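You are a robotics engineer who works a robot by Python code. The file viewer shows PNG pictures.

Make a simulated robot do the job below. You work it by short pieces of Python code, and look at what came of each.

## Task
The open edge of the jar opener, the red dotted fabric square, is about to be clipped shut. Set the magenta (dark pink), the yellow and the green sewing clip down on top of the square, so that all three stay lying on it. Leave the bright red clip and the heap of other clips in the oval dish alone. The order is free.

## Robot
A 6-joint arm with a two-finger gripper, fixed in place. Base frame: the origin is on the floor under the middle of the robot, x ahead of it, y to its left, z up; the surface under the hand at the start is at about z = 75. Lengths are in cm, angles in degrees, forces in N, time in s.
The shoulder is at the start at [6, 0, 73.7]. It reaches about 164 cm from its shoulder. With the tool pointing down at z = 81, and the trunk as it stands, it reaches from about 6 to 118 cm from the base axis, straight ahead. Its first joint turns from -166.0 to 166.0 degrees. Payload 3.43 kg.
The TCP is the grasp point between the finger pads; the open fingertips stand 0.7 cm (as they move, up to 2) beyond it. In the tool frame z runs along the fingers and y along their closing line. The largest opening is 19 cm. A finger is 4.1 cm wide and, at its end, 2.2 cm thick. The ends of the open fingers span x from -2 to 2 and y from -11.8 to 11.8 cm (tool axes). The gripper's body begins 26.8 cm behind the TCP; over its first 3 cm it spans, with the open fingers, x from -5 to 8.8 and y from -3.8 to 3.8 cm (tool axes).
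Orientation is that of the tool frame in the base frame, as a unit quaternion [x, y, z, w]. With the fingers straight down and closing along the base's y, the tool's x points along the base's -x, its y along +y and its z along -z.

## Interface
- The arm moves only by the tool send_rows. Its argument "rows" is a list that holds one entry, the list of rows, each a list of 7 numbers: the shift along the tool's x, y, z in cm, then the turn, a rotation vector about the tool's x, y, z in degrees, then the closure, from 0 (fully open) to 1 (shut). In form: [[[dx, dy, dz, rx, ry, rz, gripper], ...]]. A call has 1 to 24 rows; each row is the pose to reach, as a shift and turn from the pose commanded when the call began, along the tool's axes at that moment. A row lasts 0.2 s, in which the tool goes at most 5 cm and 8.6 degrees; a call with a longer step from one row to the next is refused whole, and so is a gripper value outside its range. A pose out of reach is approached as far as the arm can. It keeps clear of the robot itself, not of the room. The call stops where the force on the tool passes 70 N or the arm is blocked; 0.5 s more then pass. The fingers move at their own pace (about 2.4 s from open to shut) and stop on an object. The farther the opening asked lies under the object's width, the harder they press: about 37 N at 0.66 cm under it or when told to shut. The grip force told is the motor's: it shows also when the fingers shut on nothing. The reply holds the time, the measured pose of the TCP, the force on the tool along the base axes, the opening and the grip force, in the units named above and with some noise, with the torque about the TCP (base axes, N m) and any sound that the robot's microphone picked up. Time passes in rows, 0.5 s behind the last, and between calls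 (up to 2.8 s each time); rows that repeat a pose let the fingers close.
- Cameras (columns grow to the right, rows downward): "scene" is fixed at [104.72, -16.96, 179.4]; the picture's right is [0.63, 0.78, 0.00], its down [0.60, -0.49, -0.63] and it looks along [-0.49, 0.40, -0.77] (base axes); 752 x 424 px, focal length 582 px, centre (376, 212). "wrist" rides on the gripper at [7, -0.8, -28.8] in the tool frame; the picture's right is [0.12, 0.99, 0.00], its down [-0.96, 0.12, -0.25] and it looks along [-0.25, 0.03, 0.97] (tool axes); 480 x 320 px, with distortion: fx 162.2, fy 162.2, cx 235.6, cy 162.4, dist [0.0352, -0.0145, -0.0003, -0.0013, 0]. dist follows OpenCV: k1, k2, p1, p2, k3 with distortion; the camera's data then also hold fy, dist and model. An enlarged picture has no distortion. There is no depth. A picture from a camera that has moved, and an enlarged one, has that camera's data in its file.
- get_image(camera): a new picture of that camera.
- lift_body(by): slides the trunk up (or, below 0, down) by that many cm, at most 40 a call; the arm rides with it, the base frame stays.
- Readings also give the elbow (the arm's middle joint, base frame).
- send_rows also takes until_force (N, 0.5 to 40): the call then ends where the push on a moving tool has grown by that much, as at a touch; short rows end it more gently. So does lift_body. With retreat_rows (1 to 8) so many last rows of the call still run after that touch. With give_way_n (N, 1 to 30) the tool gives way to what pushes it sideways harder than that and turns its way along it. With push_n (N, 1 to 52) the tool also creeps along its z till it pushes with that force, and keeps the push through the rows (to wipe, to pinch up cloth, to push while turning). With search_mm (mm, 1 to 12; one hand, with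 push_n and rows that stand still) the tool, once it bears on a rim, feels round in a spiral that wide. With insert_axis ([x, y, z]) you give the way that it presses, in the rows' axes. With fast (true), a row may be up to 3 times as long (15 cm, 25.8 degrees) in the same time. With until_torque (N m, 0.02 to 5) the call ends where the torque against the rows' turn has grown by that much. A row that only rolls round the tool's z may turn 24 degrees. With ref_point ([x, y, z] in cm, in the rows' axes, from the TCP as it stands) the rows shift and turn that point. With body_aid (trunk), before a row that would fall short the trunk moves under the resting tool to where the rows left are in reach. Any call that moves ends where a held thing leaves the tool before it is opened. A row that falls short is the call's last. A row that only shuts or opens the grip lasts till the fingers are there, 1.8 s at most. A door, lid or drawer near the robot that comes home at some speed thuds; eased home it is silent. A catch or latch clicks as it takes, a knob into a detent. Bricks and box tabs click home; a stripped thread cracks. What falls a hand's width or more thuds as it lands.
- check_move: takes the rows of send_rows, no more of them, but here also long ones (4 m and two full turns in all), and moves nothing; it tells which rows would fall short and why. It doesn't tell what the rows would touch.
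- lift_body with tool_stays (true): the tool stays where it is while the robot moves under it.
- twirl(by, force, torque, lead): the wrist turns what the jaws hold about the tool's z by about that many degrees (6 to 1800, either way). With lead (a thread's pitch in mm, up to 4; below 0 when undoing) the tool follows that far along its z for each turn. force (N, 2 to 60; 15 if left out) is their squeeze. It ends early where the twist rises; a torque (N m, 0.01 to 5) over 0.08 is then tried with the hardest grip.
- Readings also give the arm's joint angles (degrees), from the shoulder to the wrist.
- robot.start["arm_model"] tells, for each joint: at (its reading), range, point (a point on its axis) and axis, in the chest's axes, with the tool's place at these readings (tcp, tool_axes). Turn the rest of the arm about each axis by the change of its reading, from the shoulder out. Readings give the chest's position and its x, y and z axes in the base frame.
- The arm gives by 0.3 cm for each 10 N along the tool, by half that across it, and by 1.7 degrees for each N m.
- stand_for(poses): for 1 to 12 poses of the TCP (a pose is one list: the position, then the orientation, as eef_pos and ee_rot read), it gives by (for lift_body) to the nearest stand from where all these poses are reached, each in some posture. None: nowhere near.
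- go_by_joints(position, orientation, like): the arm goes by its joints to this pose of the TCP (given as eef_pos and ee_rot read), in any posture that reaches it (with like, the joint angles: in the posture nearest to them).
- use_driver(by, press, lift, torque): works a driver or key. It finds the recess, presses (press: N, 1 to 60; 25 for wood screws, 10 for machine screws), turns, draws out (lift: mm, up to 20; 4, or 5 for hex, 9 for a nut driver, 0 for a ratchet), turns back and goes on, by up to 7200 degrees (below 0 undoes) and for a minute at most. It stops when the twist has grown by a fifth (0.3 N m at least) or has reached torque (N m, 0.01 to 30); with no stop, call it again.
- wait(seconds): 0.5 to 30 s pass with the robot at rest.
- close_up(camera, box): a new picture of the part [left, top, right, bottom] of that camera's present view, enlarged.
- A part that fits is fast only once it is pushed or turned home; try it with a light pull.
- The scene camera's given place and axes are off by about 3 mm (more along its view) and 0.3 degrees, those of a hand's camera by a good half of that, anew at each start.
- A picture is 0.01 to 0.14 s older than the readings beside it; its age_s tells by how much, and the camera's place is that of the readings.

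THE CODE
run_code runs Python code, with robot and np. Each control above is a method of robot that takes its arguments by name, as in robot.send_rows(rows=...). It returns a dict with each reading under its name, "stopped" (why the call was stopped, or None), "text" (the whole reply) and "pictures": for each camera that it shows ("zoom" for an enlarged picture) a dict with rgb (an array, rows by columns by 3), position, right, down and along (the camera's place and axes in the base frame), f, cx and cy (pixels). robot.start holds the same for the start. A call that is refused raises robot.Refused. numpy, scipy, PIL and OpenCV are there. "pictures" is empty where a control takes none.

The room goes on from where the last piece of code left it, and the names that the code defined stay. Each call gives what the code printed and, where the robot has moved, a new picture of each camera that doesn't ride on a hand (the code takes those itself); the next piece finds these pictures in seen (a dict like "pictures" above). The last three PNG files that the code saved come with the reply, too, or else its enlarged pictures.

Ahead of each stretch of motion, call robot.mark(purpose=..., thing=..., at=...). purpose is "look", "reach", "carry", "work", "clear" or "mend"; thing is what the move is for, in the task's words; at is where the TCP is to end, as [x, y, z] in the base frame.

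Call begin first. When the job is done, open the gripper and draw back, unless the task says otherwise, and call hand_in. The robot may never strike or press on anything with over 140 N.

Request:
begin()

```text
The code runs in /workdir/runs/start0.
time_s: 0.0
eef_pos: [65.63, 45.75, 102.59]
ee_rot: [0.0, 1.0, 0.0, 0.0]
force: [0.2, -1.1, -1.2]
wrist_torque: [0.03, 0.0, 0.0]
finger_gap: 18.98
gripper_force: 0.1
joint angles: [-37.5, 15.7, 0.0, 75.7, 0.0, 88.6, 37.5]
elbow: [24.73, 14.59, 140.37]
trunk travel left (down, up): [-11.2, 12.8]
chest position: [0.07, 0.06, 73.77]
chest axes: [[1.0, 0.0004, -0.0001], [-0.0004, 1.0, -0.0002], [0.0001, 0.0002, 1.0]]
at 0 s; pictures: scene
```

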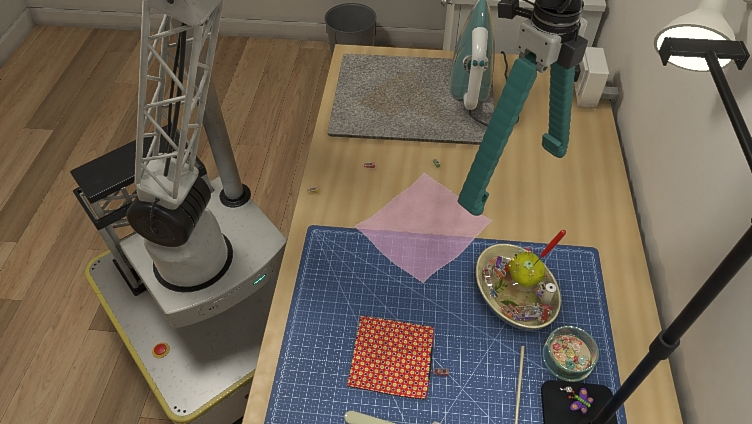

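```python
from PIL import Image
import cv2
print(robot.start.keys())
print(robot.start['arm_model'])
s=robot.start['pictures']['scene']
print({k:v for k,v in s.items() if k!='rgb'})
z1=robot.close_up(camera='scene',box=[290,135,460,231])
z2=robot.close_up(camera='scene',box=[320,300,500,410])
w=robot.get_image(camera='wrist')
Image.fromarray(z1['pictures']['zoom']['rgb']).save('z1.png')
Image.fromarray(z2['pictures']['zoom']['rgb']).save('z2.png')
Image.fromarray(w['pictures']['wrist']['rgb']).save('w.png')
print({k:v for k,v in w['pictures']['wrist'].items() if k!='rgb'})
print({k:v for k,v in z1['pictures']['zoom'].items() if k!='rgb'})
```

```text
dict_keys(['stopped', 'text', 'time_s', 'eef_pos', 'ee_rot', 'force', 'wrist_torque', 'finger_gap', 'gripper_force', 'joint angles', 'elbow', 'trunk travel left (down, up)', 'chest position', 'chest axes', 'pictures', 'arm_model'])
{'at': [-37.51, 15.75, 0.0, 75.68, 0.0, 88.57, 37.48], 'range': [[-164.0, 164.0], [-84.0, 118.0], [0.0, 0.0], [2.0, 147.0], [-164.0, 164.0], [-115.0, 115.0], [-172.0, 172.0]], 'point': [[6.0, -0.01, -21.43], [6.0, -0.02, 0.01], [10.56, 3.49, 20.44], [24.86, 14.45, 66.83], [37.96, 24.5, 71.18], [65.59, 45.71, 70.31], [65.59, 45.71, 63.31]], 'axis': [[0.0001, 0.0002, -1.0], [-0.6088, 0.7933, 0.0001], [0.0, 0.0, 0.0], [-0.6088, 0.7933, 0.0001], [0.793, 0.6087, -0.0248], [-0.6088, 0.7933, 0.0001], [0.0001, 0.0002, -1.0]], 'slides': [False, False, False, False, False, False, False], 'tcp': [65.59, 45.72, 28.81], 'tool_axes': [[-1.0, -0.0004, -0.0001], [-0.0004, 1.0, 0.0002], [0.0001, 0.0002, -1.0]]}
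{'position': array([104.72, -16.96, 179.4 ]), 'right': array([0.6278, 0.7784, 0.    ]), 'down': array([ 0.6028, -0.4862, -0.6327]), 'along': array([-0.4925,  0.3972, -0.7744]), 'f': 582.5, 'cx': 376.0, 'cy': 212.0, 'age_s': 0.029}
{'position': array([ 58.7 ,  44.91, 131.18]), 'right': array([-1.210e-01,  9.927e-01, -3.000e-04]), 'down': array([0.9618, 0.1174, 0.2472]), 'along': array([ 0.2455,  0.0296, -0.9689]), 'f': 162.2, 'cx': 235.6, 'cy': 162.4, 'fy': 162.2, 'dist': array([ 0.0352, -0.0145, -0.0003, -0.0013,  0.    ]), 'model': 'radial', 'age_s': 0.053}
{'position': array([104.72, -16.96, 179.4 ]), 'right': array([0.6278, 0.7784, 0.    ]), 'down': array([ 0.6028, -0.4862, -0.6327]), 'along': array([-0.4925,  0.3972, -0.7744]), 'f': 2572.6, 'cx': 380.4, 'cy': 340.1, 'age_s': 0.029}
at 0 s; pictures: z1.png, z2.png, w.png
```

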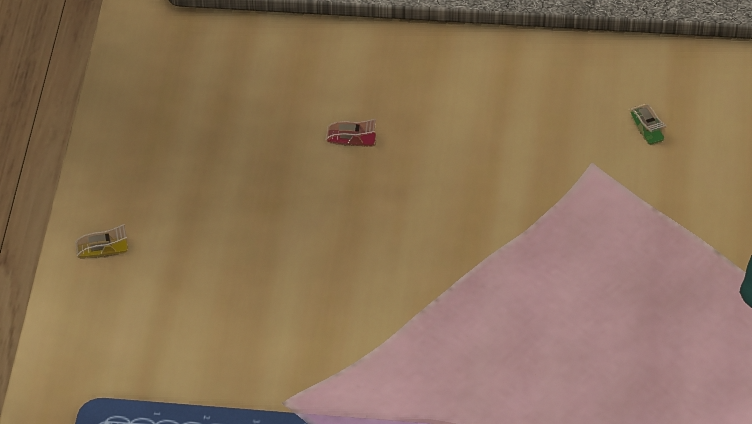

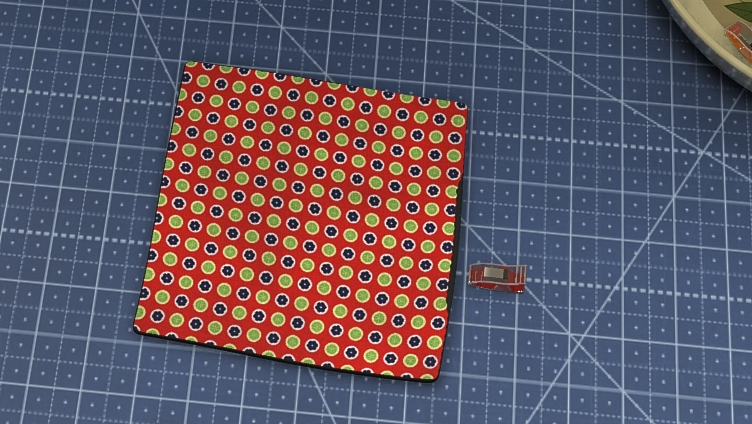

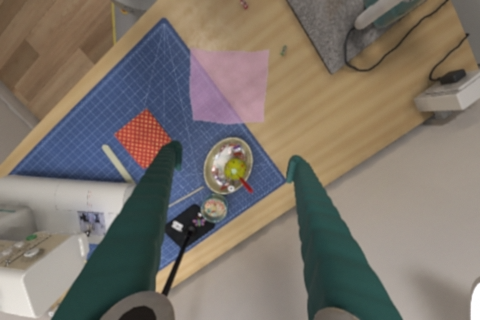

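```python
def ray(p,u,v):
    if 'dist' in p and p.get('dist') is not None:
        K=np.array([[p['f'],0,p['cx']],[0,p.get('fy',p['f']),p['cy']],[0,0,1]])
        x,y=cv2.undistortPoints(np.array([[[u,v]]],float),K,np.array(p['dist']))[0,0]
    else:
        x=(u-p['cx'])/p['f'];y=(v-p['cy'])/p['f']
    d=np.array(p['along'])+x*np.array(p['right'])+y*np.array(p['down'])
    return np.array(p['position']),d/np.linalg.norm(d)
def onz(p,u,v,z):
    o,d=ray(p,u,v); return o+d*(z-o[2])/d[2]
def proj(p,X):
    d=np.array(X)-p['position']; z=d@p['along']
    return np.array([p['cx']+p['f']*(d@p['right'])/z,p['cy']+p['f']*(d@p['down'])/z])
np.set_printoptions(precision=2,suppress=True)
Z1=z1['pictures']['zoom'];Z2=z2['pictures']['zoom']
for n,uv in dict(y=(103,243),m=(352,134),g=(647,124)).items(): print(n,onz(Z1,*uv,75.5))
for uv in [(184,61),(467,102),(438,378),(134,328),(497,277)]: print(onz(Z2,*uv,75.6))
zs={}
for n,(u,v) in dict(y=(313,190),m=(369.5,165),g=(436,163)).items():
    r=robot.close_up(camera='scene',box=[u-20,v-12,u+20,v+12])
    zs[n]=r['pictures']['zoom']
    Image.fromarray(zs[n]['rgb']).save(n+'.png')
    print({k:v for k,v in zs[n].items() if k in('f','cx','cy')},zs[n]['rgb'].shape)
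```

```text
y [24.02 28.95 75.5 ]
m [26.09 44.42 75.5 ]
g [35.85 57.76 75.5 ]
[57.68 16.9  75.6 ]
[68.69 26.77 75.6 ]
[78.58 15.87 75.6 ]
[67.58  6.15 75.6 ]
[76.63 21.49 75.6 ]
{'f': 9319.4, 'cx': 1384.0, 'cy': 564.0} (424, 752, 3)
{'f': 9319.4, 'cx': 480.0, 'cy': 964.0} (424, 752, 3)
{'f': 9319.4, 'cx': -584.0, 'cy': 996.0} (424, 752, 3)
at 0 s; pictures: y.png, m.png, g.png
```

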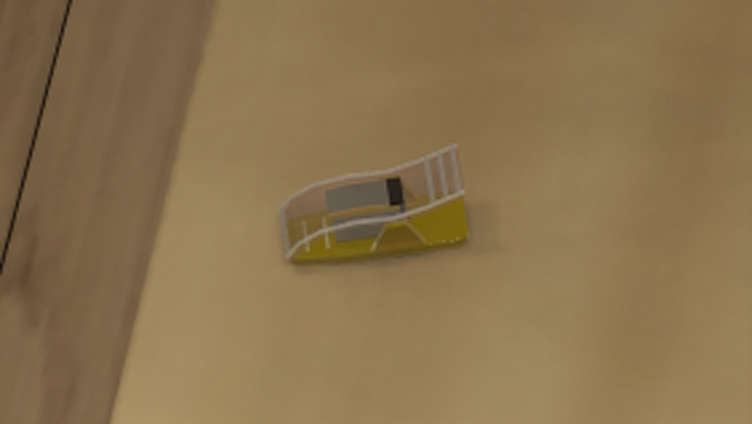

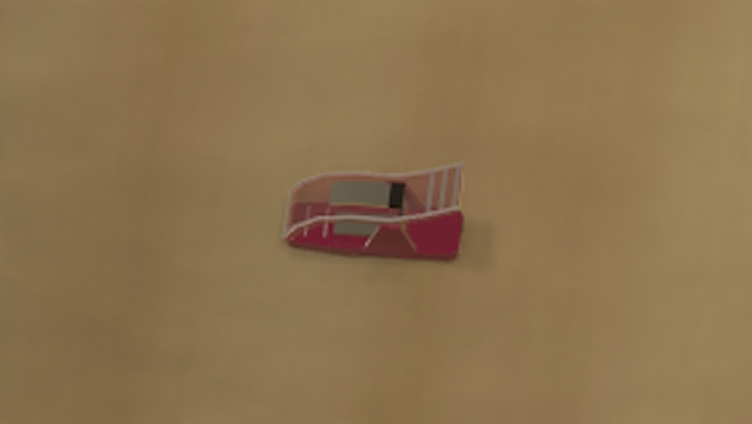

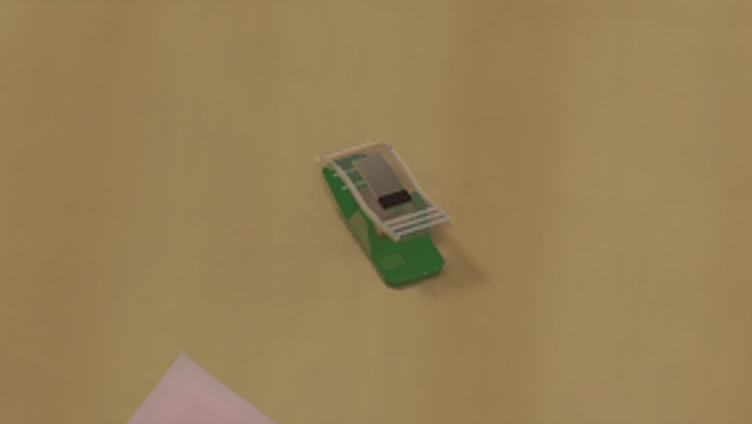

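```python
ws={}
for n,b in dict(g=[264,37,304,64],m=[224,0,264,27],sq=[100,100,205,175]).items():
    r=robot.close_up(camera='wrist',box=b)
    ws[n]=r['pictures']['zoom']
    Image.fromarray(ws[n]['rgb']).save('w'+n+'.png')
    print({k:v for k,v in ws[n].items() if k!='rgb'},ws[n]['rgb'].shape)
```

```text
{'position': array([ 58.7 ,  44.91, 131.18]), 'right': array([-0.12,  0.99, -0.  ]), 'down': array([0.96, 0.12, 0.25]), 'along': array([ 0.25,  0.03, -0.97]), 'f': 1967.3, 'cx': -340.3, 'cy': 1496.3, 'age_s': 0.053} (320, 480, 3)
{'position': array([ 58.7 ,  44.91, 131.18]), 'right': array([-0.12,  0.99, -0.  ]), 'down': array([0.96, 0.12, 0.25]), 'along': array([ 0.25,  0.03, -0.97]), 'f': 1976.8, 'cx': 137.5, 'cy': 1939.3, 'age_s': 0.053} (320, 480, 3)
{'position': array([ 58.7 ,  44.91, 131.18]), 'right': array([-0.12,  0.99, -0.  ]), 'down': array([0.96, 0.12, 0.25]), 'along': array([ 0.25,  0.03, -0.97]), 'f': 695.8, 'cx': 590.1, 'cy': 265.7, 'age_s': 0.053} (320, 480, 3)
at 0 s; pictures: wg.png, wm.png, wsq.png
```

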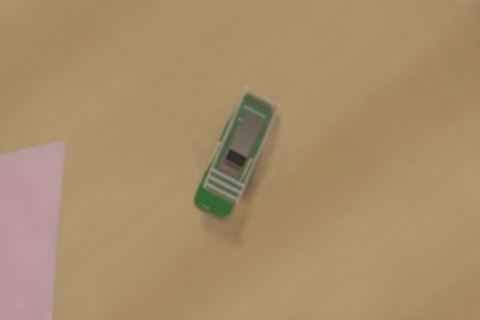

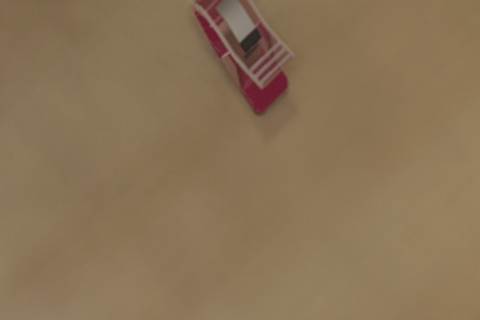

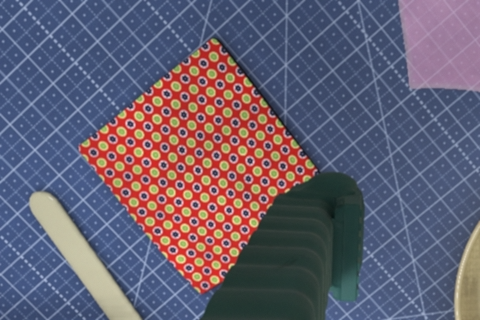

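```python
def tri(*obs):
    A=np.zeros((3,3));b=np.zeros(3);R=[]
    for p,u,v in obs:
        o,d=ray(p,u,v);M=np.eye(3)-np.outer(d,d);A+=M;b+=M@o;R.append((o,M))
    X=np.linalg.solve(A,b)
    return X,[round(float(np.linalg.norm(M@(X-o))),2) for o,M in R]
print('g black',tri((zs['g'],395,199),(ws['g'],236,158)))
print('g base rear',tri((zs['g'],417,278),(ws['g'],209,212)))
print('g top rear',tri((zs['g'],424,230),(ws['g'],219,195)))
print('g nose',tri((zs['g'],347,150),(ws['g'],263,95)))
print('pink corner',tri((zs['g'],184,353),(ws['g'],66,140)))
print('m black',tri((zs['m'],397,195),(ws['m'],250,40)))
print('m base rear',tri((zs['m'],461,235),(ws['m'],275,101)))
print('m top rear',tri((zs['m'],461,186),(ws['m'],278,71)))
print('sq1',tri((Z2,184,61),(ws['sq'],214,38)))
print('sq4',tri((Z2,134,328),(ws['sq'],79,148)))
for n,pts in dict(y=[(291,262),(467,241),(465,197),(288,258),(280,209),(457,146),(464,192)],m=[(289,248),(457,258),(463,212),(283,238),(290,193),(463,163),(459,208)],g=[(322,172),(390,288),(445,268),(316,160),(379,140),(451,221),(397,239)]).items():
    print(n,[onz(zs[n],*q,75.1) for q in pts[:3]],[onz(zs[n],*q,75.4) for q in pts[3:5]],[onz(zs[n],*q,76.4) for q in pts[5:]])
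print([onz(ws['g'],*q,75.1) for q in [(194,205),(226,219),(246,91),(275,104)]])
```

```text
g black (array([37.97, 55.97, 78.56]), [0.18, 0.18])
g base rear (array([38.85, 55.71, 77.73]), [0.19, 0.19])
g top rear (array([38.9 , 55.66, 78.85]), [0.17, 0.17])
g nose (array([36.41, 56.46, 78.05]), [0.17, 0.17])
pink corner (array([37.68, 52.07, 77.54]), [0.19, 0.19])
m black (array([27.96, 43.64, 77.7 ]), [0.32, 0.32])
m base rear (array([28.61, 44.35, 76.91]), [0.31, 0.31])
m top rear (array([28.62, 44.35, 77.97]), [0.31, 0.31])
sq1 (array([58.37, 16.57, 76.8 ]), [0.15, 0.15])
sq4 (array([67.95,  5.96, 76.52]), [0.05, 0.05])
y [array([23.69, 27.54, 75.1 ]), array([25.  , 29.82, 75.1 ]), array([24.26, 30.3 , 75.1 ])] [array([23.84, 27.42, 75.4 ]), array([22.96, 27.88, 75.4 ])] [array([24.37, 30.2 , 76.4 ]), array([25.18, 29.75, 76.4 ])]
m [array([25.44, 43.2 , 75.1 ]), array([27.23, 45.08, 75.1 ]), array([26.53, 45.76, 75.1 ])] [array([25.44, 43.08, 75.4 ]), array([24.76, 43.76, 75.4 ])] [array([26.69, 45.63, 76.4 ]), array([27.4 , 44.99, 76.4 ])]
g [array([34.35, 57.93, 75.1 ]), array([36.84, 57.06, 75.1 ]), array([37.06, 58.01, 75.1 ])] [array([34.3 , 57.82, 75.4 ]), array([34.59, 58.87, 75.4 ])] [array([37.24, 57.83, 76.4 ]), array([37.  , 56.92, 76.4 ])]
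[array([37.94, 55.92, 75.1 ]), array([38.15, 56.78, 75.1 ]), array([35.32, 56.74, 75.1 ]), array([35.51, 57.51, 75.1 ])]
at 0 s; pictures: none, as the robot has not moved
```

```python
r=robot.close_up(camera='scene',box=[430,110,610,230]);ZF=r['pictures']['zoom'];Image.fromarray(ZF['rgb']).save('a.png')
r=robot.close_up(camera='wrist',box=[145,110,325,230]);WF=r['pictures']['zoom'];Image.fromarray(WF['rgb']).resize((960,640),Image.LANCZOS).save('b.png')
r=robot.close_up(camera='scene',box=[380,320,480,404]);Image.fromarray(r['pictures']['zoom']['rgb']).save('c.png')
print('iron',onz(s,470,105,77),'mat corner',onz(s,328,136,75),onz(s,490,143,75))
for y in(-11.8,-9.5,9.5,11.8):
    print(y,proj(ZF,[65.63,45.75+y,101.9]),2*proj(WF,[65.63,45.75+y,101.9]))
```

```text
iron [26.63 78.27 77.  ] mat corner [10.73 42.87 75.  ] [38.89 73.66 75.  ]
-11.8 [179.3  375.26] [139.99 225.09]
-9.5 [213.15 352.2 ] [207.31 233.08]
9.5 [470.92 176.66] [751.84 297.74]
11.8 [499.7  157.06] [816.39 305.4 ]
at 0 s; pictures: a.png, b.png, c.png
```

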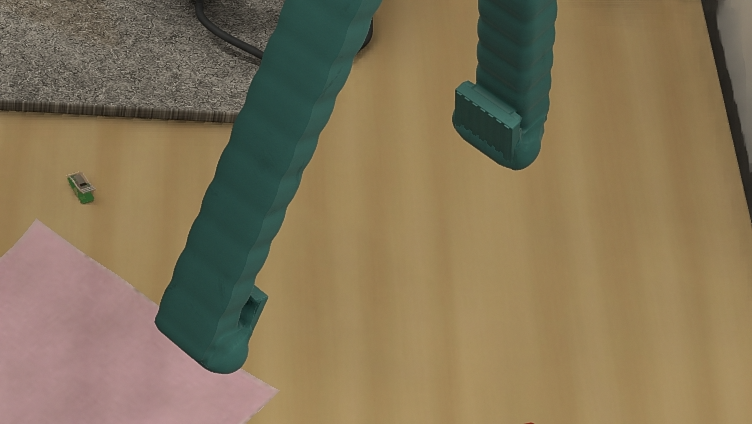

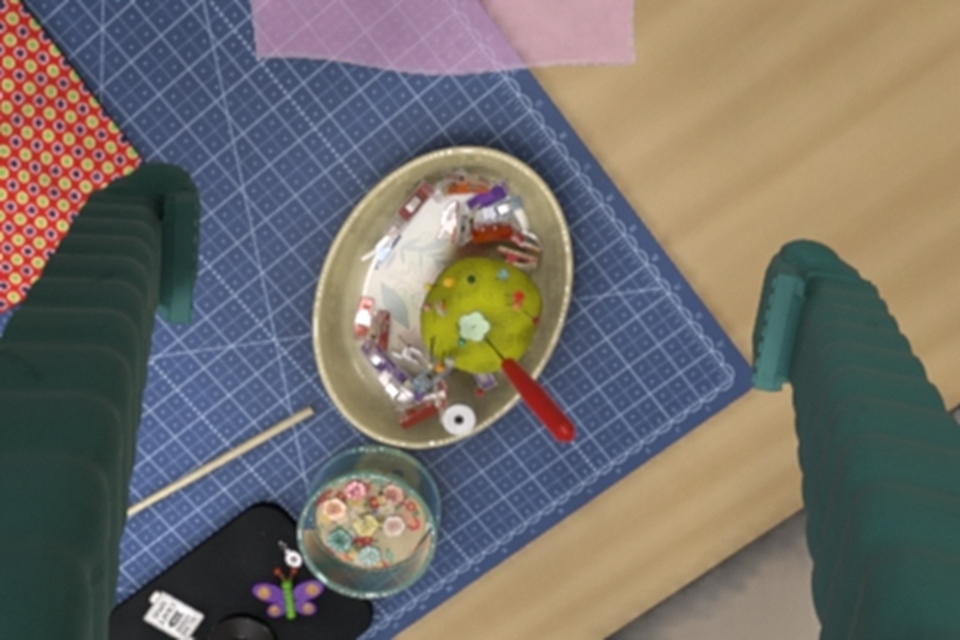

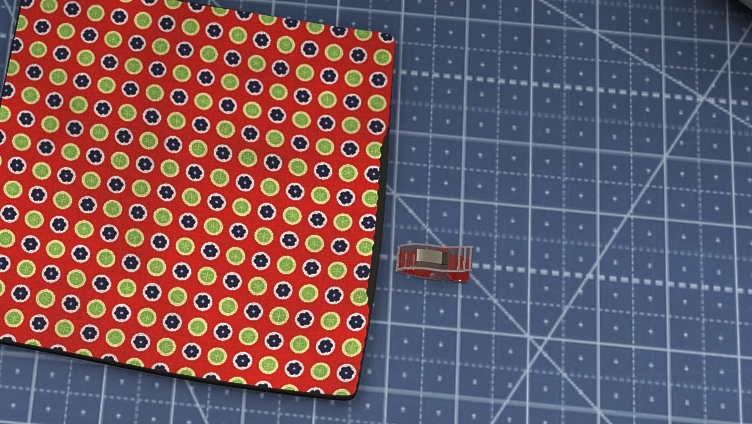

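```python
from scipy.spatial.transform import Rotation as Rot
R0=np.diag([-1.,1,-1])
def Ry(yaw): return Rot.from_euler('z',yaw,degrees=True).as_matrix()@R0
cmd=dict(p=np.array(robot.start['eef_pos'],float),yaw=0.,c=0.)
def mkrows(P):
    R=Ry(cmd['yaw']);rows=[]
    for p,yaw,c in P:
        d=R.T@(np.array(p)-cmd['p']); rv=Rot.from_matrix(R.T@Ry(yaw)).as_rotvec(degrees=True)
        rows.append([*map(float,d),*map(float,rv),float(c)])
    return rows
def show(r):
    print({k:r.get(k) for k in('stopped','time_s','eef_pos','ee_rot','force','finger_gap','gripper_force','joint angles')})
    for l in r['text'].splitlines():
        if 'sound' in l.lower() or 'heard' in l.lower(): print(l)
def send(P,**kw):
    r=robot.send_rows(rows=[mkrows(P)],**kw)
    cmd.update(p=np.array(P[-1][0],float),yaw=P[-1][1],c=P[-1][2])
    if r['stopped']: cmd['p']=np.array(r['eef_pos'],float); print(r['text'])
    show(r);return r
def bez(ctrl,t):
    c=[np.array(x,float) for x in ctrl]
    while len(c)>1: c=[a*(1-t)+b*t for a,b in zip(c,c[1:])]
    return c[0]
def ss(t): t=np.clip(t,0,1); return t*t*(3-2*t)
def path(ctrl,yaw,c,n,yr=(0,1),cr=(0,.7)):
    ctrl=[cmd['p']]+list(ctrl)
    T=np.linspace(0,1,400);Q=np.array([bez(ctrl,t) for t in T]);L=np.r_[0,np.cumsum(np.linalg.norm(np.diff(Q,axis=0),axis=1))]
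    P=[]
    for i in range(1,n+1):
        u=i/n; l=ss(u)*L[-1]
        p=np.array([np.interp(l,L,Q[:,k]) for k in range(3)])
        P.append((p,cmd['yaw']+(yaw-cmd['yaw'])*ss((u-yr[0])/(yr[1]-yr[0])),cmd['c']+(c-cmd['c'])*float(np.clip((u-cr[0])/(cr[1]-cr[0]),0,1))))
    return P
P=path([[45,53.5,101],[36.7,56.7,97],[36.7,56.7,85]],-16,0.79,14)
print(robot.check_move(rows=[mkrows(P)])['text'])
robot.mark(purpose='reach',thing='green sewing clip',at=[36.7,56.7,77.3])
r=send(P)
w=robot.get_image(camera='wrist')['pictures']['wrist'];Image.fromarray(w['rgb']).save('w.png')
W1=robot.close_up(camera='wrist',box=[195,120,285,180])['pictures']['zoom'];Image.fromarray(W1['rgb']).resize((960,640),Image.LANCZOS).save('b.png')
u,v=proj(s,[36.7,56.7,80])
S1=robot.close_up(camera='scene',box=[u-53,v-30,u+53,v+30])['pictures']['zoom'];Image.fromarray(S1['rgb']).save('c.png')
```

```text
would fall short: row 9, 10, 11, 12, 13, 14 (row 9: the arm would meet the robot's body; short by 2.3 cm and 1.0 degrees; no clear posture reaches the last pose from here; it does with the tool turned by [4.0, 14.0, 0.0] degrees about the base axes; with body_aid the robot looks for a place from which the rows are in reach)
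{'stopped': None, 'time_s': 2.3, 'eef_pos': [42.11, 54.47, 96.6], 'ee_rot': [0.09, 0.996, 0.0, 0.005], 'force': [1.5, 0.1, 1.0], 'finger_gap': 5.19, 'gripper_force': 0.0, 'joint angles': [-56.7, 7.6, 0.0, 93.5, -0.4, 78.7, 67.1]}
at 2 s; pictures: scene, w.png, b.png, c.png
```

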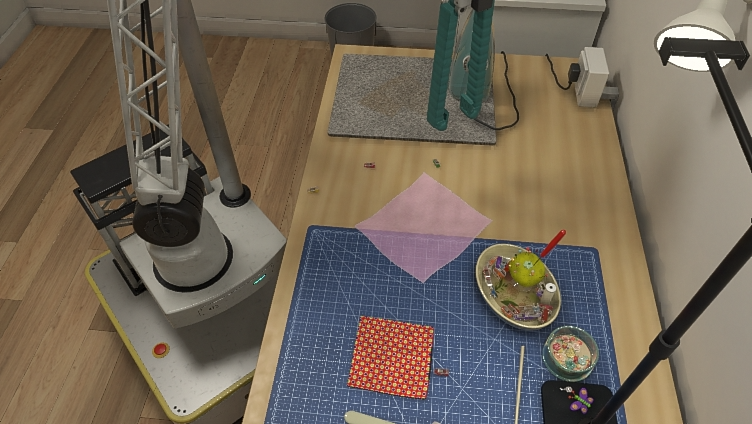

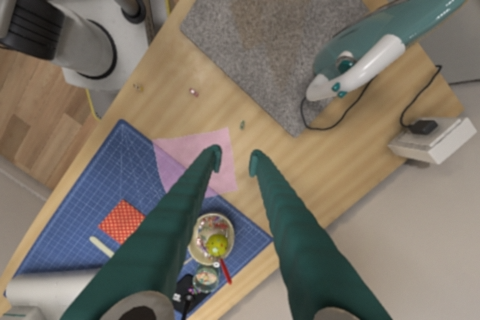

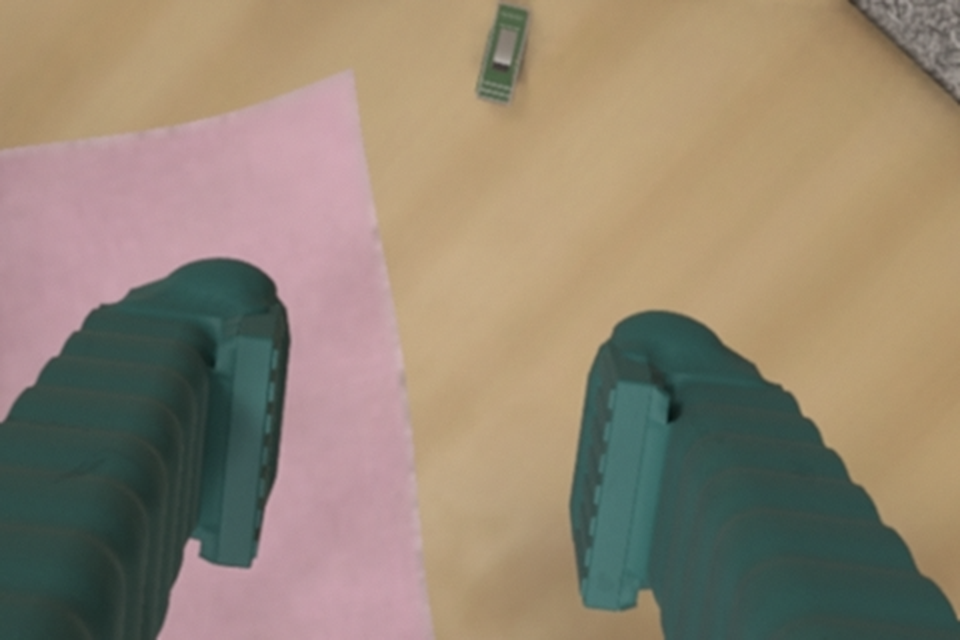

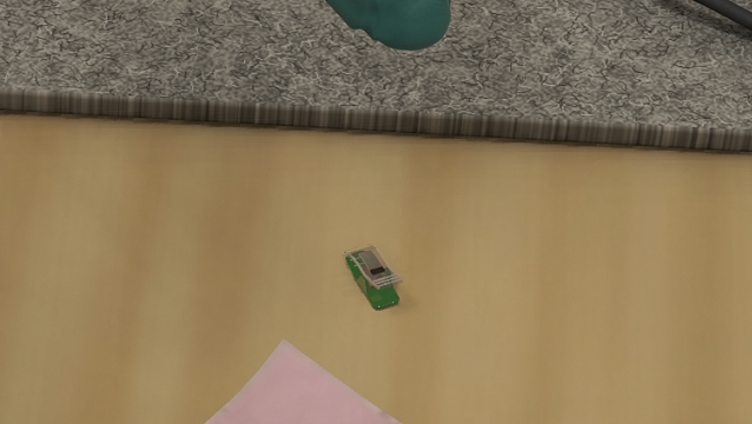

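```python
print(r['text'])
def quat(R): return list(map(float,Rot.from_matrix(R).as_quat()))
poses=dict(g=([36.7,56.7,77.3],-16),g2=([36.7,56.7,77.3],164),m=([27,44,77.3],46),y=([24.5,28.6,77.3],60),sq=([68,16,78],20))
for n,(p,yaw) in poses.items():
    print(n,robot.stand_for(poses=[p+quat(Ry(yaw))])['text'])
```

```text
time_s: 2.3
eef_pos: [42.11, 54.47, 96.6]
ee_rot: [0.09, 0.996, 0.0, 0.005]
force: [1.5, 0.1, 1.0]
wrist_torque: [0.04, 0.01, 0.02]
finger_gap: 5.19
gripper_force: 0.0
joint angles: [-56.7, 7.6, 0.0, 93.5, -0.4, 78.7, 67.1]
elbow: [13.76, 11.7, 143.33]
out of reach, approached as far as the arm can: row 9 (row 9: the arm would meet the robot's body; short by 2.1 cm and 1.0 degrees)
joints allow a turn about the tool's z of: [100.0, -230.0]
trunk travel left (down, up): [-11.2, 12.8]
chest position: [0.07, 0.06, 73.77]
chest axes: [[1.0, -0.0001, 0.0], [0.0001, 1.0, -0.0002], [0.0, 0.0002, 1.0]]
g by: None
g2 by: None
m by: None
y by: 0.0
sq by: 0.0
at 2 s; pictures: scene
```

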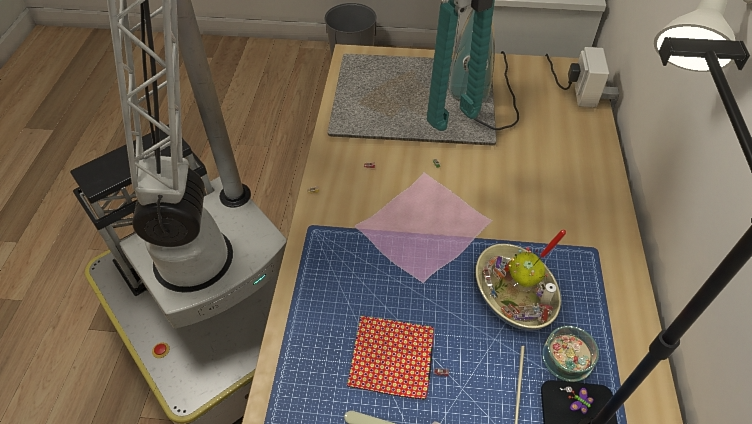

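```python
import time
cur=dict(p=np.array(r['eef_pos'],float),R=Rot.from_quat(r['ee_rot']).as_matrix(),c=0.73)
def Rl(yaw,a,b):
    # a: wrist leans toward the clip's +axis (about closing line); b: wrist leans toward yaw-90
    Z=Rot.from_euler('z',yaw,degrees=True).as_matrix()
    return Z@Rot.from_euler('x',b,degrees=True).as_matrix()@Rot.from_euler('y',a,degrees=True).as_matrix()@R0
def ok(p,R):
    t=robot.stand_for(poses=[list(map(float,p))+quat(R)]);return t['by']
t0=time.time()
for n,p,yaw in [('g',[36.7,56.7,77.3],-16),('m',[27,44,77.3],46),('y',[24.5,28.6,77.3],60)]:
    print(n)
    for a in(-20,-15,-10,-5,0,5,10,15,20):
        print(a,[ok(p,Rl(yaw,a,b)) for b in(0,2,4,6,8,10,12)])
print(time.time()-t0)
w2={}
for n,(u,v) in dict(g=(242,125),m=(194,92),y=(138,88)).items():
    w2[n]=robot.close_up(camera='wrist',box=[u-20,v-13,u+20,v+14])['pictures']['zoom']
    Image.fromarray(w2[n]['rgb']).resize((960,640),Image.LANCZOS).save('w'+n+'.png')
```

```text
g
-20 [None, None, None, None, None, None, None]
-15 [None, None, None, None, None, None, None]
-10 [None, None, None, None, None, None, None]
-5 [None, None, None, None, None, None, None]
0 [None, None, None, None, None, None, None]
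5 [None, None, None, None, -10.0, -10.0, 0.0]
10 [0.0, 0.0, 0.0, 0.0, 0.0, 0.0, 0.0]
15 [0.0, 0.0, 0.0, 0.0, 0.0, 0.0, 0.0]
20 [0.0, 0.0, 0.0, 0.0, 0.0, 0.0, 0.0]
m
-20 [0.0, 0.0, 0.0, 0.0, 0.0, 0.0, 0.0]
-15 [0.0, 0.0, 0.0, 0.0, 0.0, 0.0, 0.0]
-10 [None, 0.0, 0.0, 0.0, 0.0, 0.0, 0.0]
-5 [None, None, 0.0, 0.0, 0.0, 0.0, 0.0]
0 [None, None, None, -10.0, 0.0, 0.0, 0.0]
5 [None, None, None, 0.0, 0.0, 0.0, 0.0]
10 [None, None, None, 0.0, 0.0, 0.0, 0.0]
15 [None, None, -10.0, -10.0, 0.0, 0.0, 0.0]
20 [None, None, None, None, 0.0, 0.0, 0.0]
y
-20 [-10.0, -10.0, -10.0, -10.0, -10.0, -10.0, -10.0]
-15 [0.0, 0.0, 0.0, 0.0, 0.0, 0.0, 0.0]
-10 [0.0, 0.0, 0.0, 0.0, 0.0, 0.0, 0.0]
-5 [0.0, 0.0, 0.0, 0.0, 0.0, 0.0, 0.0]
0 [0.0, 0.0, 0.0, 0.0, 0.0, 0.0, 0.0]
5 [0.0, 0.0, 0.0, 0.0, 0.0, 0.0, 0.0]
10 [0.0, 0.0, 0.0, 0.0, 0.0, 0.0, 0.0]
15 [0.0, 0.0, 0.0, 0.0, 0.0, 0.0, 0.0]
20 [0.0, 0.0, 0.0, 0.0, 0.0, 0.0, 0.0]
20.53030562400818
at 2 s; pictures: scene, wg.png, wm.png, wy.png
```

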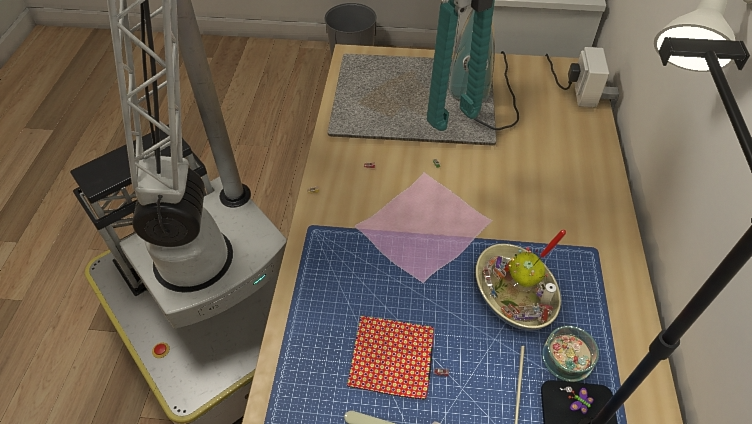

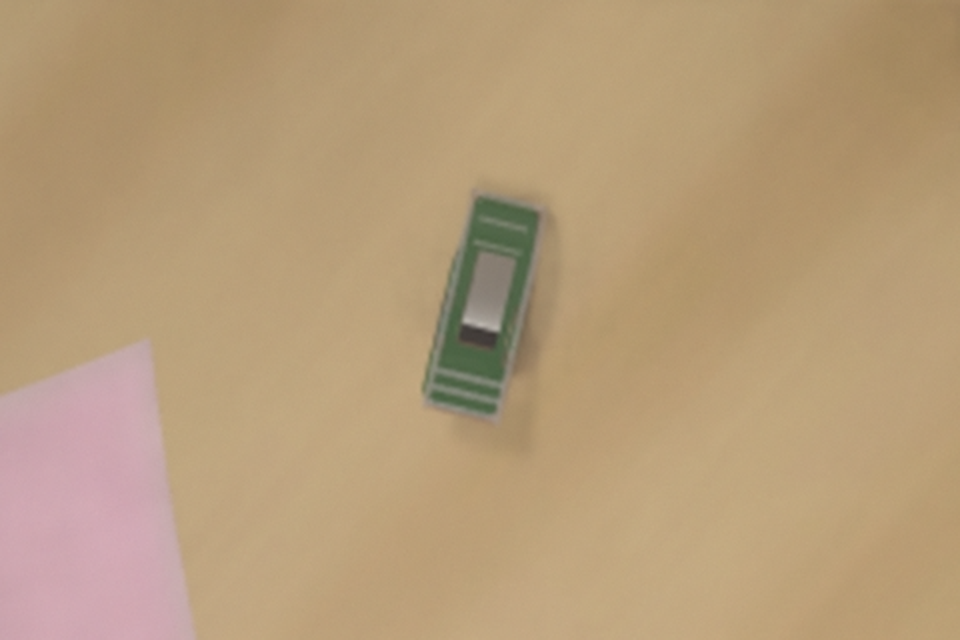

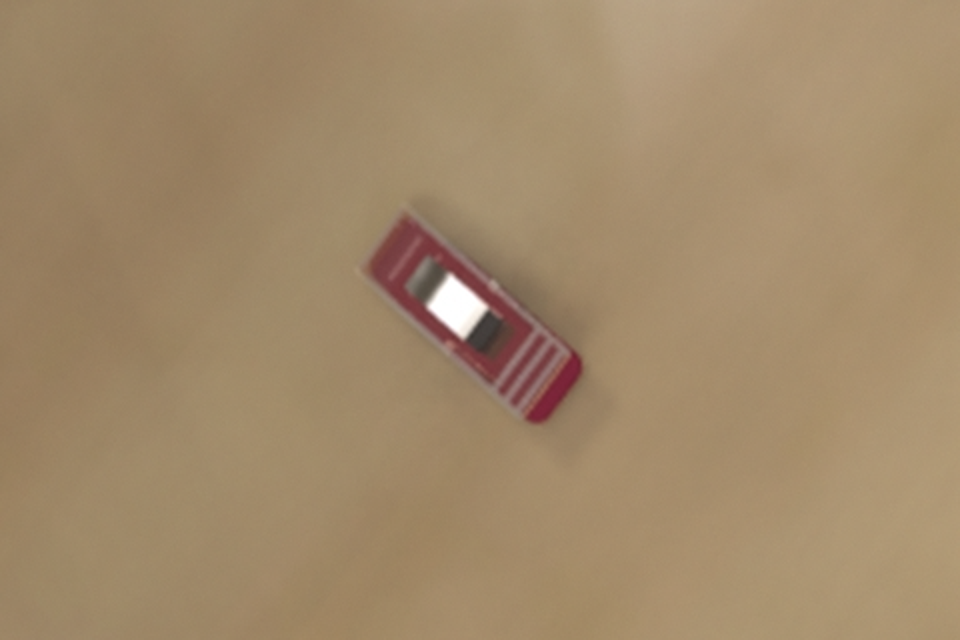

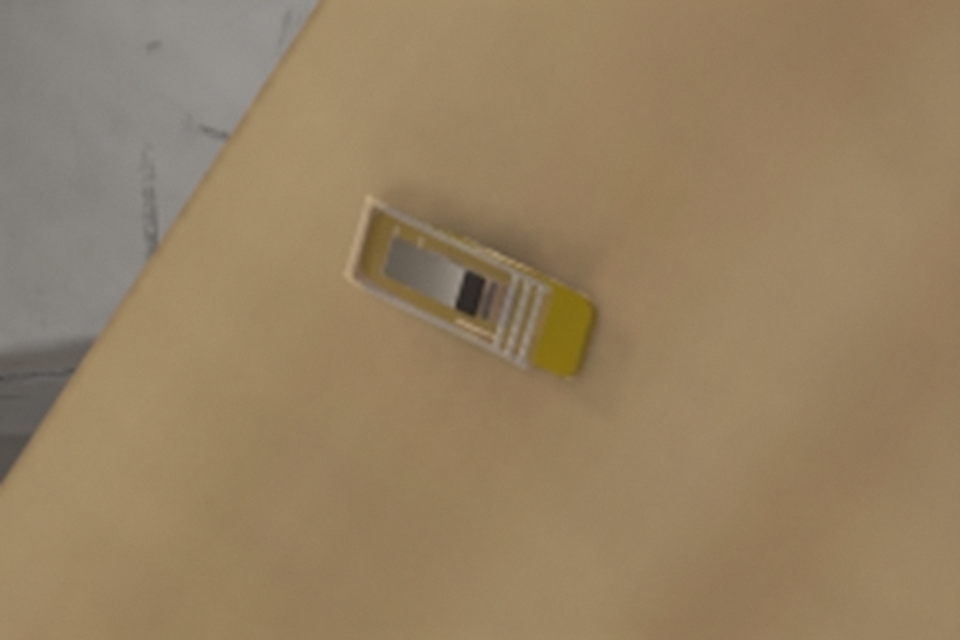

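```python
h=lambda p,u,v:(p,u/2,v/2)
print('g black',tri(h(w2['g'],480,337),(ws['g'],236,158)))
print('g top rear',tri(h(w2['g'],461,412),(ws['g'],219,195)))
print('g nose',tri(h(w2['g'],511,196),(ws['g'],263,95)))
print('pink corner',tri(h(w2['g'],150,340),(ws['g'],66,140)))
print('m black',tri(h(w2['m'],486,332),(ws['m'],250,40)))
print('m base rear',tri(h(w2['m'],562,398),(ws['m'],275,101)))
print('m top rear',tri(h(w2['m'],547,385),(ws['m'],278,71)))
print('with scene')
print('g black',tri(h(w2['g'],480,337),(zs['g'],395,199)))
print('pink',tri(h(w2['g'],150,340),(zs['g'],184,353)))
print('m black',tri(h(w2['m'],486,332),(zs['m'],397,195)))
print('m base rear',tri(h(w2['m'],562,398),(zs['m'],461,235)))
print('y black',tri(h(w2['y'],471,293),(zs['y'],394,191)))
print('y base rear',tri(h(w2['y'],587,341),(zs['y'],467,219)))
for z in(75,76,77):
  for n,(a,b) in dict(g=((511,196),(461,412)),m=((381,236),(562,398)),y=((358,236),(587,341))).items():
    A=onz(*h(w2[n],*a),z+.3);B=onz(*h(w2[n],*b),z+(1.3 if n=='g' else .15));d=B-A
    print(z,n,(A+B)/2,np.hypot(*d[:2]).round(2),np.degrees(np.arctan2(d[1],d[0])).round(1))
```

```text
g black (array([36.89, 56.82, 75.26]), [0.09, 0.09])
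g top rear (array([37.79, 56.53, 75.39]), [0.09, 0.09])
g nose (array([35.2 , 57.33, 74.68]), [0.07, 0.07])
pink corner (array([36.7 , 52.63, 74.46]), [0.08, 0.08])
m black (array([26.92, 43.75, 75.15]), [0.1, 0.1])
m base rear (array([27.63, 44.46, 74.45]), [0.06, 0.06])
m top rear (array([27.6 , 44.48, 75.45]), [0.09, 0.09])
with scene
g black (array([36.87, 56.86, 77.21]), [0.04, 0.04])
pink (array([36.68, 52.82, 76.35]), [0.02, 0.02])
m black (array([27.13, 44.16, 76.94]), [0.14, 0.14])
m base rear (array([27.82, 44.82, 76.21]), [0.11, 0.11])
y black (array([24.83, 28.94, 76.56]), [0.18, 0.18])
y base rear (array([25.31, 29.8 , 75.78]), [0.14, 0.14])
75 g [36.5  56.98 75.8 ] 2.66 -17.2
75 m [26.81 43.71 75.22] 2.68 45.1
75 y [24.67 28.37 75.23] 2.72 62.0
76 g [36.46 56.94 76.8 ] 2.61 -17.2
76 m [26.97 43.94 76.22] 2.63 45.1
76 y [24.87 28.91 76.22] 2.66 62.0
77 g [36.43 56.9  77.8 ] 2.55 -17.2
77 m [27.13 44.17 77.22] 2.57 45.1
77 y [25.08 29.45 77.22] 2.61 62.0
at 2 s; pictures: none, as the robot has not moved
```

```python
from scipy.spatial.transform import Slerp
cmd=dict(p=cur['p'].copy(),R=cur['R'].copy(),c=0.73)
def mkrows(P):
    R=cmd['R'];rows=[]
    for p,Rr,c in P:
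        d=R.T@(np.array(p)-cmd['p']); rv=Rot.from_matrix(R.T@Rr).as_rotvec(degrees=True)
        rows.append([*map(float,d),*map(float,rv),float(c)])
    return rows
def check(P): return robot.check_move(rows=[mkrows(P)])['text']
def send(P,**kw):
    t=check(P)
    if 'would fall short' in t and 'none' not in t.lower(): raise RuntimeError(t)
    r=robot.send_rows(rows=[mkrows(P)],**kw)
    cmd.update(p=np.array(P[-1][0],float),R=P[-1][1],c=P[-1][2])
    if r['stopped'] or 'out of reach' in r['text']:
        cmd['p']=np.array(r['eef_pos'],float); print(r['text'])
    show(r);print('err',np.array(r['eef_pos'])-P[-1][0],Rot.from_matrix(Rot.from_quat(r['ee_rot']).as_matrix()@P[-1][1].T).as_rotvec(degrees=True));return r
def path(ctrl,R,c,n,yr=(0,1),cr=(0,.7)):
    ctrl=[cmd['p']]+list(ctrl)
    T=np.linspace(0,1,400);Q=np.array([bez(ctrl,t) for t in T]);L=np.r_[0,np.cumsum(np.linalg.norm(np.diff(Q,axis=0),axis=1))]
    sl=Slerp([0,1],Rot.from_matrix([cmd['R'],R]));P=[]
    for i in range(1,n+1):
        u=i/n; l=ss(u)*L[-1]
        p=np.array([np.interp(l,L,Q[:,k]) for k in range(3)])
        P.append((p,sl(float(ss((u-yr[0])/(yr[1]-yr[0])))).as_matrix(),cmd['c']+(c-cmd['c'])*float(np.clip((u-cr[0])/(cr[1]-cr[0]),0,1))))
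    return P
Rg=Rl(-17.2,11,0)
G=np.array([36.5,56.97,77.3]); Gh=G-Rg[:,2]*3.5
P=path([G-Rg[:,2]*10,Gh],Rg,0.82,8,yr=(0,.8))
print(check(P),'|',check(P+[(G+[-.3,.3,-.5],Rg,.82)]))
robot.mark(purpose='reach',thing='green sewing clip',at=list(G))
r=send(P)
def look(X,tag=''):
    W=robot.close_up(camera='wrist',box=[200,128,272,176])['pictures']['zoom'];Image.fromarray(W['rgb']).resize((960,640),Image.LANCZOS).save('b.png')
    u,v=proj(s,X)
    S=robot.close_up(camera='scene',box=[u-35,v-24,u+35,v+16])['pictures']['zoom'];Image.fromarray(S['rgb']).save('c.png')
    return W,S
W1,S1=look([36.5,57,77])
```

```text
every row is in reach | every row is in reach
{'stopped': None, 'time_s': 4.3, 'eef_pos': [36.89, 56.95, 80.79], 'ee_rot': [0.149, 0.984, 0.014, -0.098], 'force': [0.3, 0.2, 0.4], 'finger_gap': 3.54, 'gripper_force': 0.0, 'joint angles': [-54.7, 12.3, 0.0, 106.3, 11.8, 65.6, 66.7]}
err [-0.25  0.18  0.05] [ 0.02  0.37 -0.01]
at 4 s; pictures: scene, b.png, c.png
```

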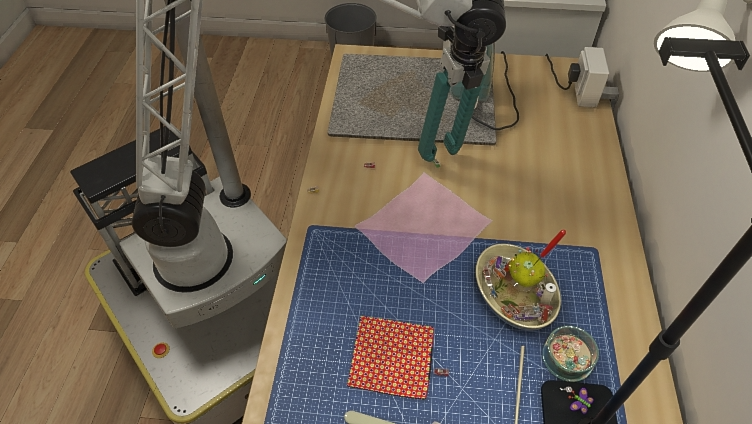

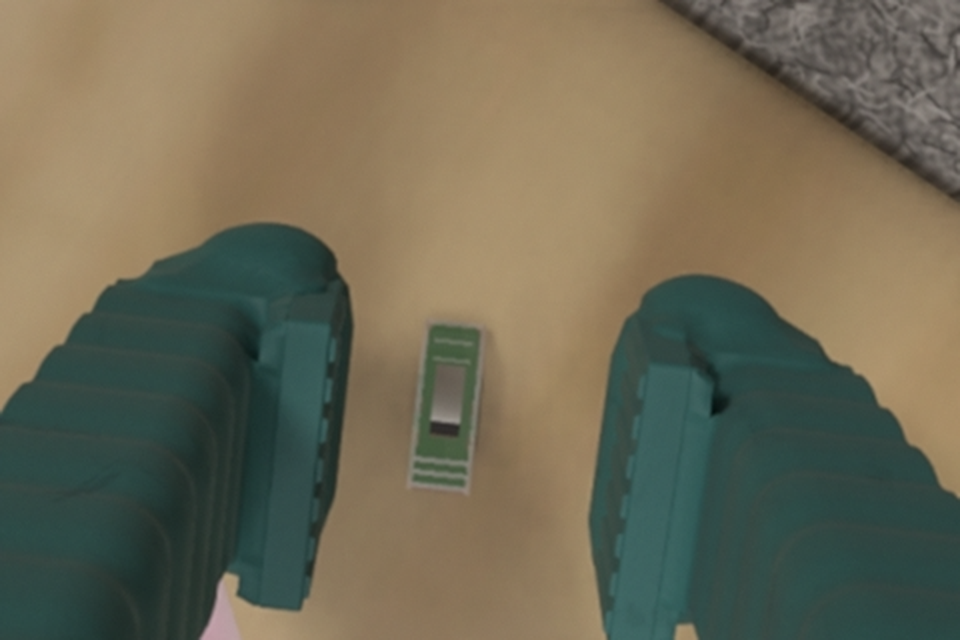

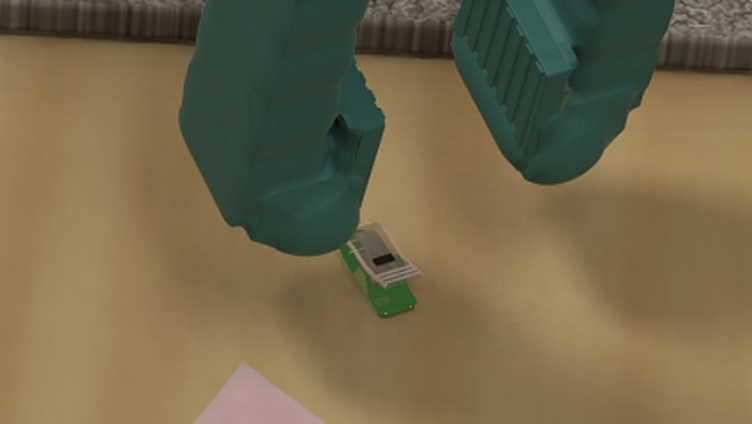

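```python
print('g black',tri(h(W1,445,429),h(w2['g'],480,337),(ws['g'],236,158)),tri(h(W1,445,429),(S1,384,259)))
print('nose',tri(h(W1,456,324),h(w2['g'],511,196),(ws['g'],263,95)))
for z in(74.5,75,76):
    A=onz(*h(W1,456,324),z+.3);B=onz(*h(W1,438,491),z+1.2);d=B-A
    print(z,(A+B)/2,np.hypot(*d[:2]).round(2),np.degrees(np.arctan2(d[1],d[0])).round(1))
Rm=Rot.from_quat(r['ee_rot']).as_matrix();pm=np.array(r['eef_pos'])
def overlay(p,pts,name,k=1):
    im=cv2.resize(p['rgb'].copy(),None,fx=k,fy=k,interpolation=cv2.INTER_CUBIC)
    for X in pts:
        u,v=proj(p,X)*k; cv2.circle(im,(int(u),int(v)),3,(255,255,0),-1)
    Image.fromarray(im).save(name)
pts=[pm+Rm@np.array([x,y,z]) for x in(-2,2) for y in(-1.77,1.77) for z in(-2,0,2)]
overlay(W1,pts,'b.png',2);overlay(S1,pts,'c.png',1)
```

```text
g black (array([36.97, 56.73, 75.53]), [0.13, 0.17, 0.05]) (array([37.  , 56.67, 77.47]), [0.06, 0.06])
nose (array([35.31, 57.23, 74.99]), [0.15, 0.17, 0.04])
74.5 [36.7  56.73 75.25] 2.7 -17.0
75 [36.69 56.73 75.75] 2.66 -17.0
76 [36.65 56.73 76.75] 2.58 -17.0
at 4 s; pictures: b.png, c.png
```

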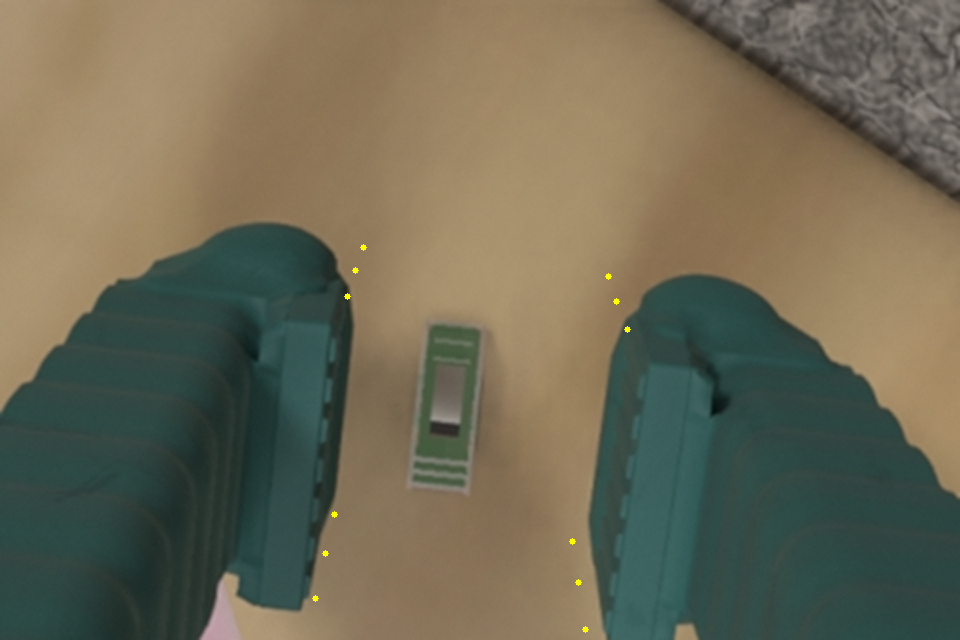

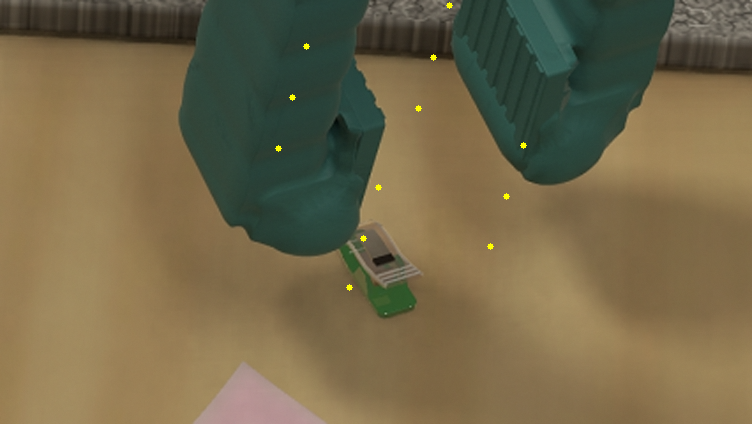

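```python
G=np.array([36.75,56.70,77.3])
p0=cmd['p'].copy();P=[]
zsq=[80.3,79.8,79.3,78.8,78.35,78.0,77.75]+list(np.arange(77.57,76.3,-0.17))
for i,z in enumerate(zsq):
    k=min(1,(p0[2]-z)/(p0[2]-77.9))
    P.append((np.r_[p0[:2]+(G[:2]-p0[:2])*k,z],Rg,0.82+0.05*min(1,(i+1)/3)))
robot.mark(purpose='reach',thing='green sewing clip',at=list(G))
r=send(P,until_force=3.5)
W1,S1=look([36.5,57,77])
```

```text
time_s: 7.4
eef_pos: [36.52, 56.9, 77.22]
ee_rot: [0.149, 0.984, 0.014, -0.098]
force: [-0.7, 0.5, 0.9]
wrist_torque: [0.04, -0.01, 0.02]
finger_gap: 2.45
gripper_force: 0.1
joint angles: [-55.0, 13.2, 0.0, 109.4, 12.2, 61.5, 66.0]
elbow: [17.93, 17.25, 141.43]
joints allow a turn about the tool's z of: [100.0, -230.0]
trunk travel left (down, up): [-11.3, 12.7]
chest position: [0.07, 0.06, 73.76]
chest axes: [[1.0, 0.0, 0.0], [0.0, 1.0, -0.0002], [0.0, 0.0002, 1.0]]
stopped in row 13: the force on the tool changed by as much as was asked; the commanded pose now lies on the row's line, as far along as the tool got
{'stopped': "stopped in row 13: the force on the tool changed by as much as was asked; the commanded pose now lies on the row's line, as far along as the tool got", 'time_s': 7.4, 'eef_pos': [36.52, 56.9, 77.22], 'ee_rot': [0.149, 0.984, 0.014, -0.098], 'force': [-0.7, 0.5, 0.9], 'finger_gap': 2.45, 'gripper_force': 0.1, 'joint angles': [-55.0, 13.2, 0.0, 109.4, 12.2, 61.5, 66.0]}
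err [-0.23  0.2   0.84] [ 0.02  0.37 -0.01]
at 7 s; pictures: scene, b.png, c.png
```

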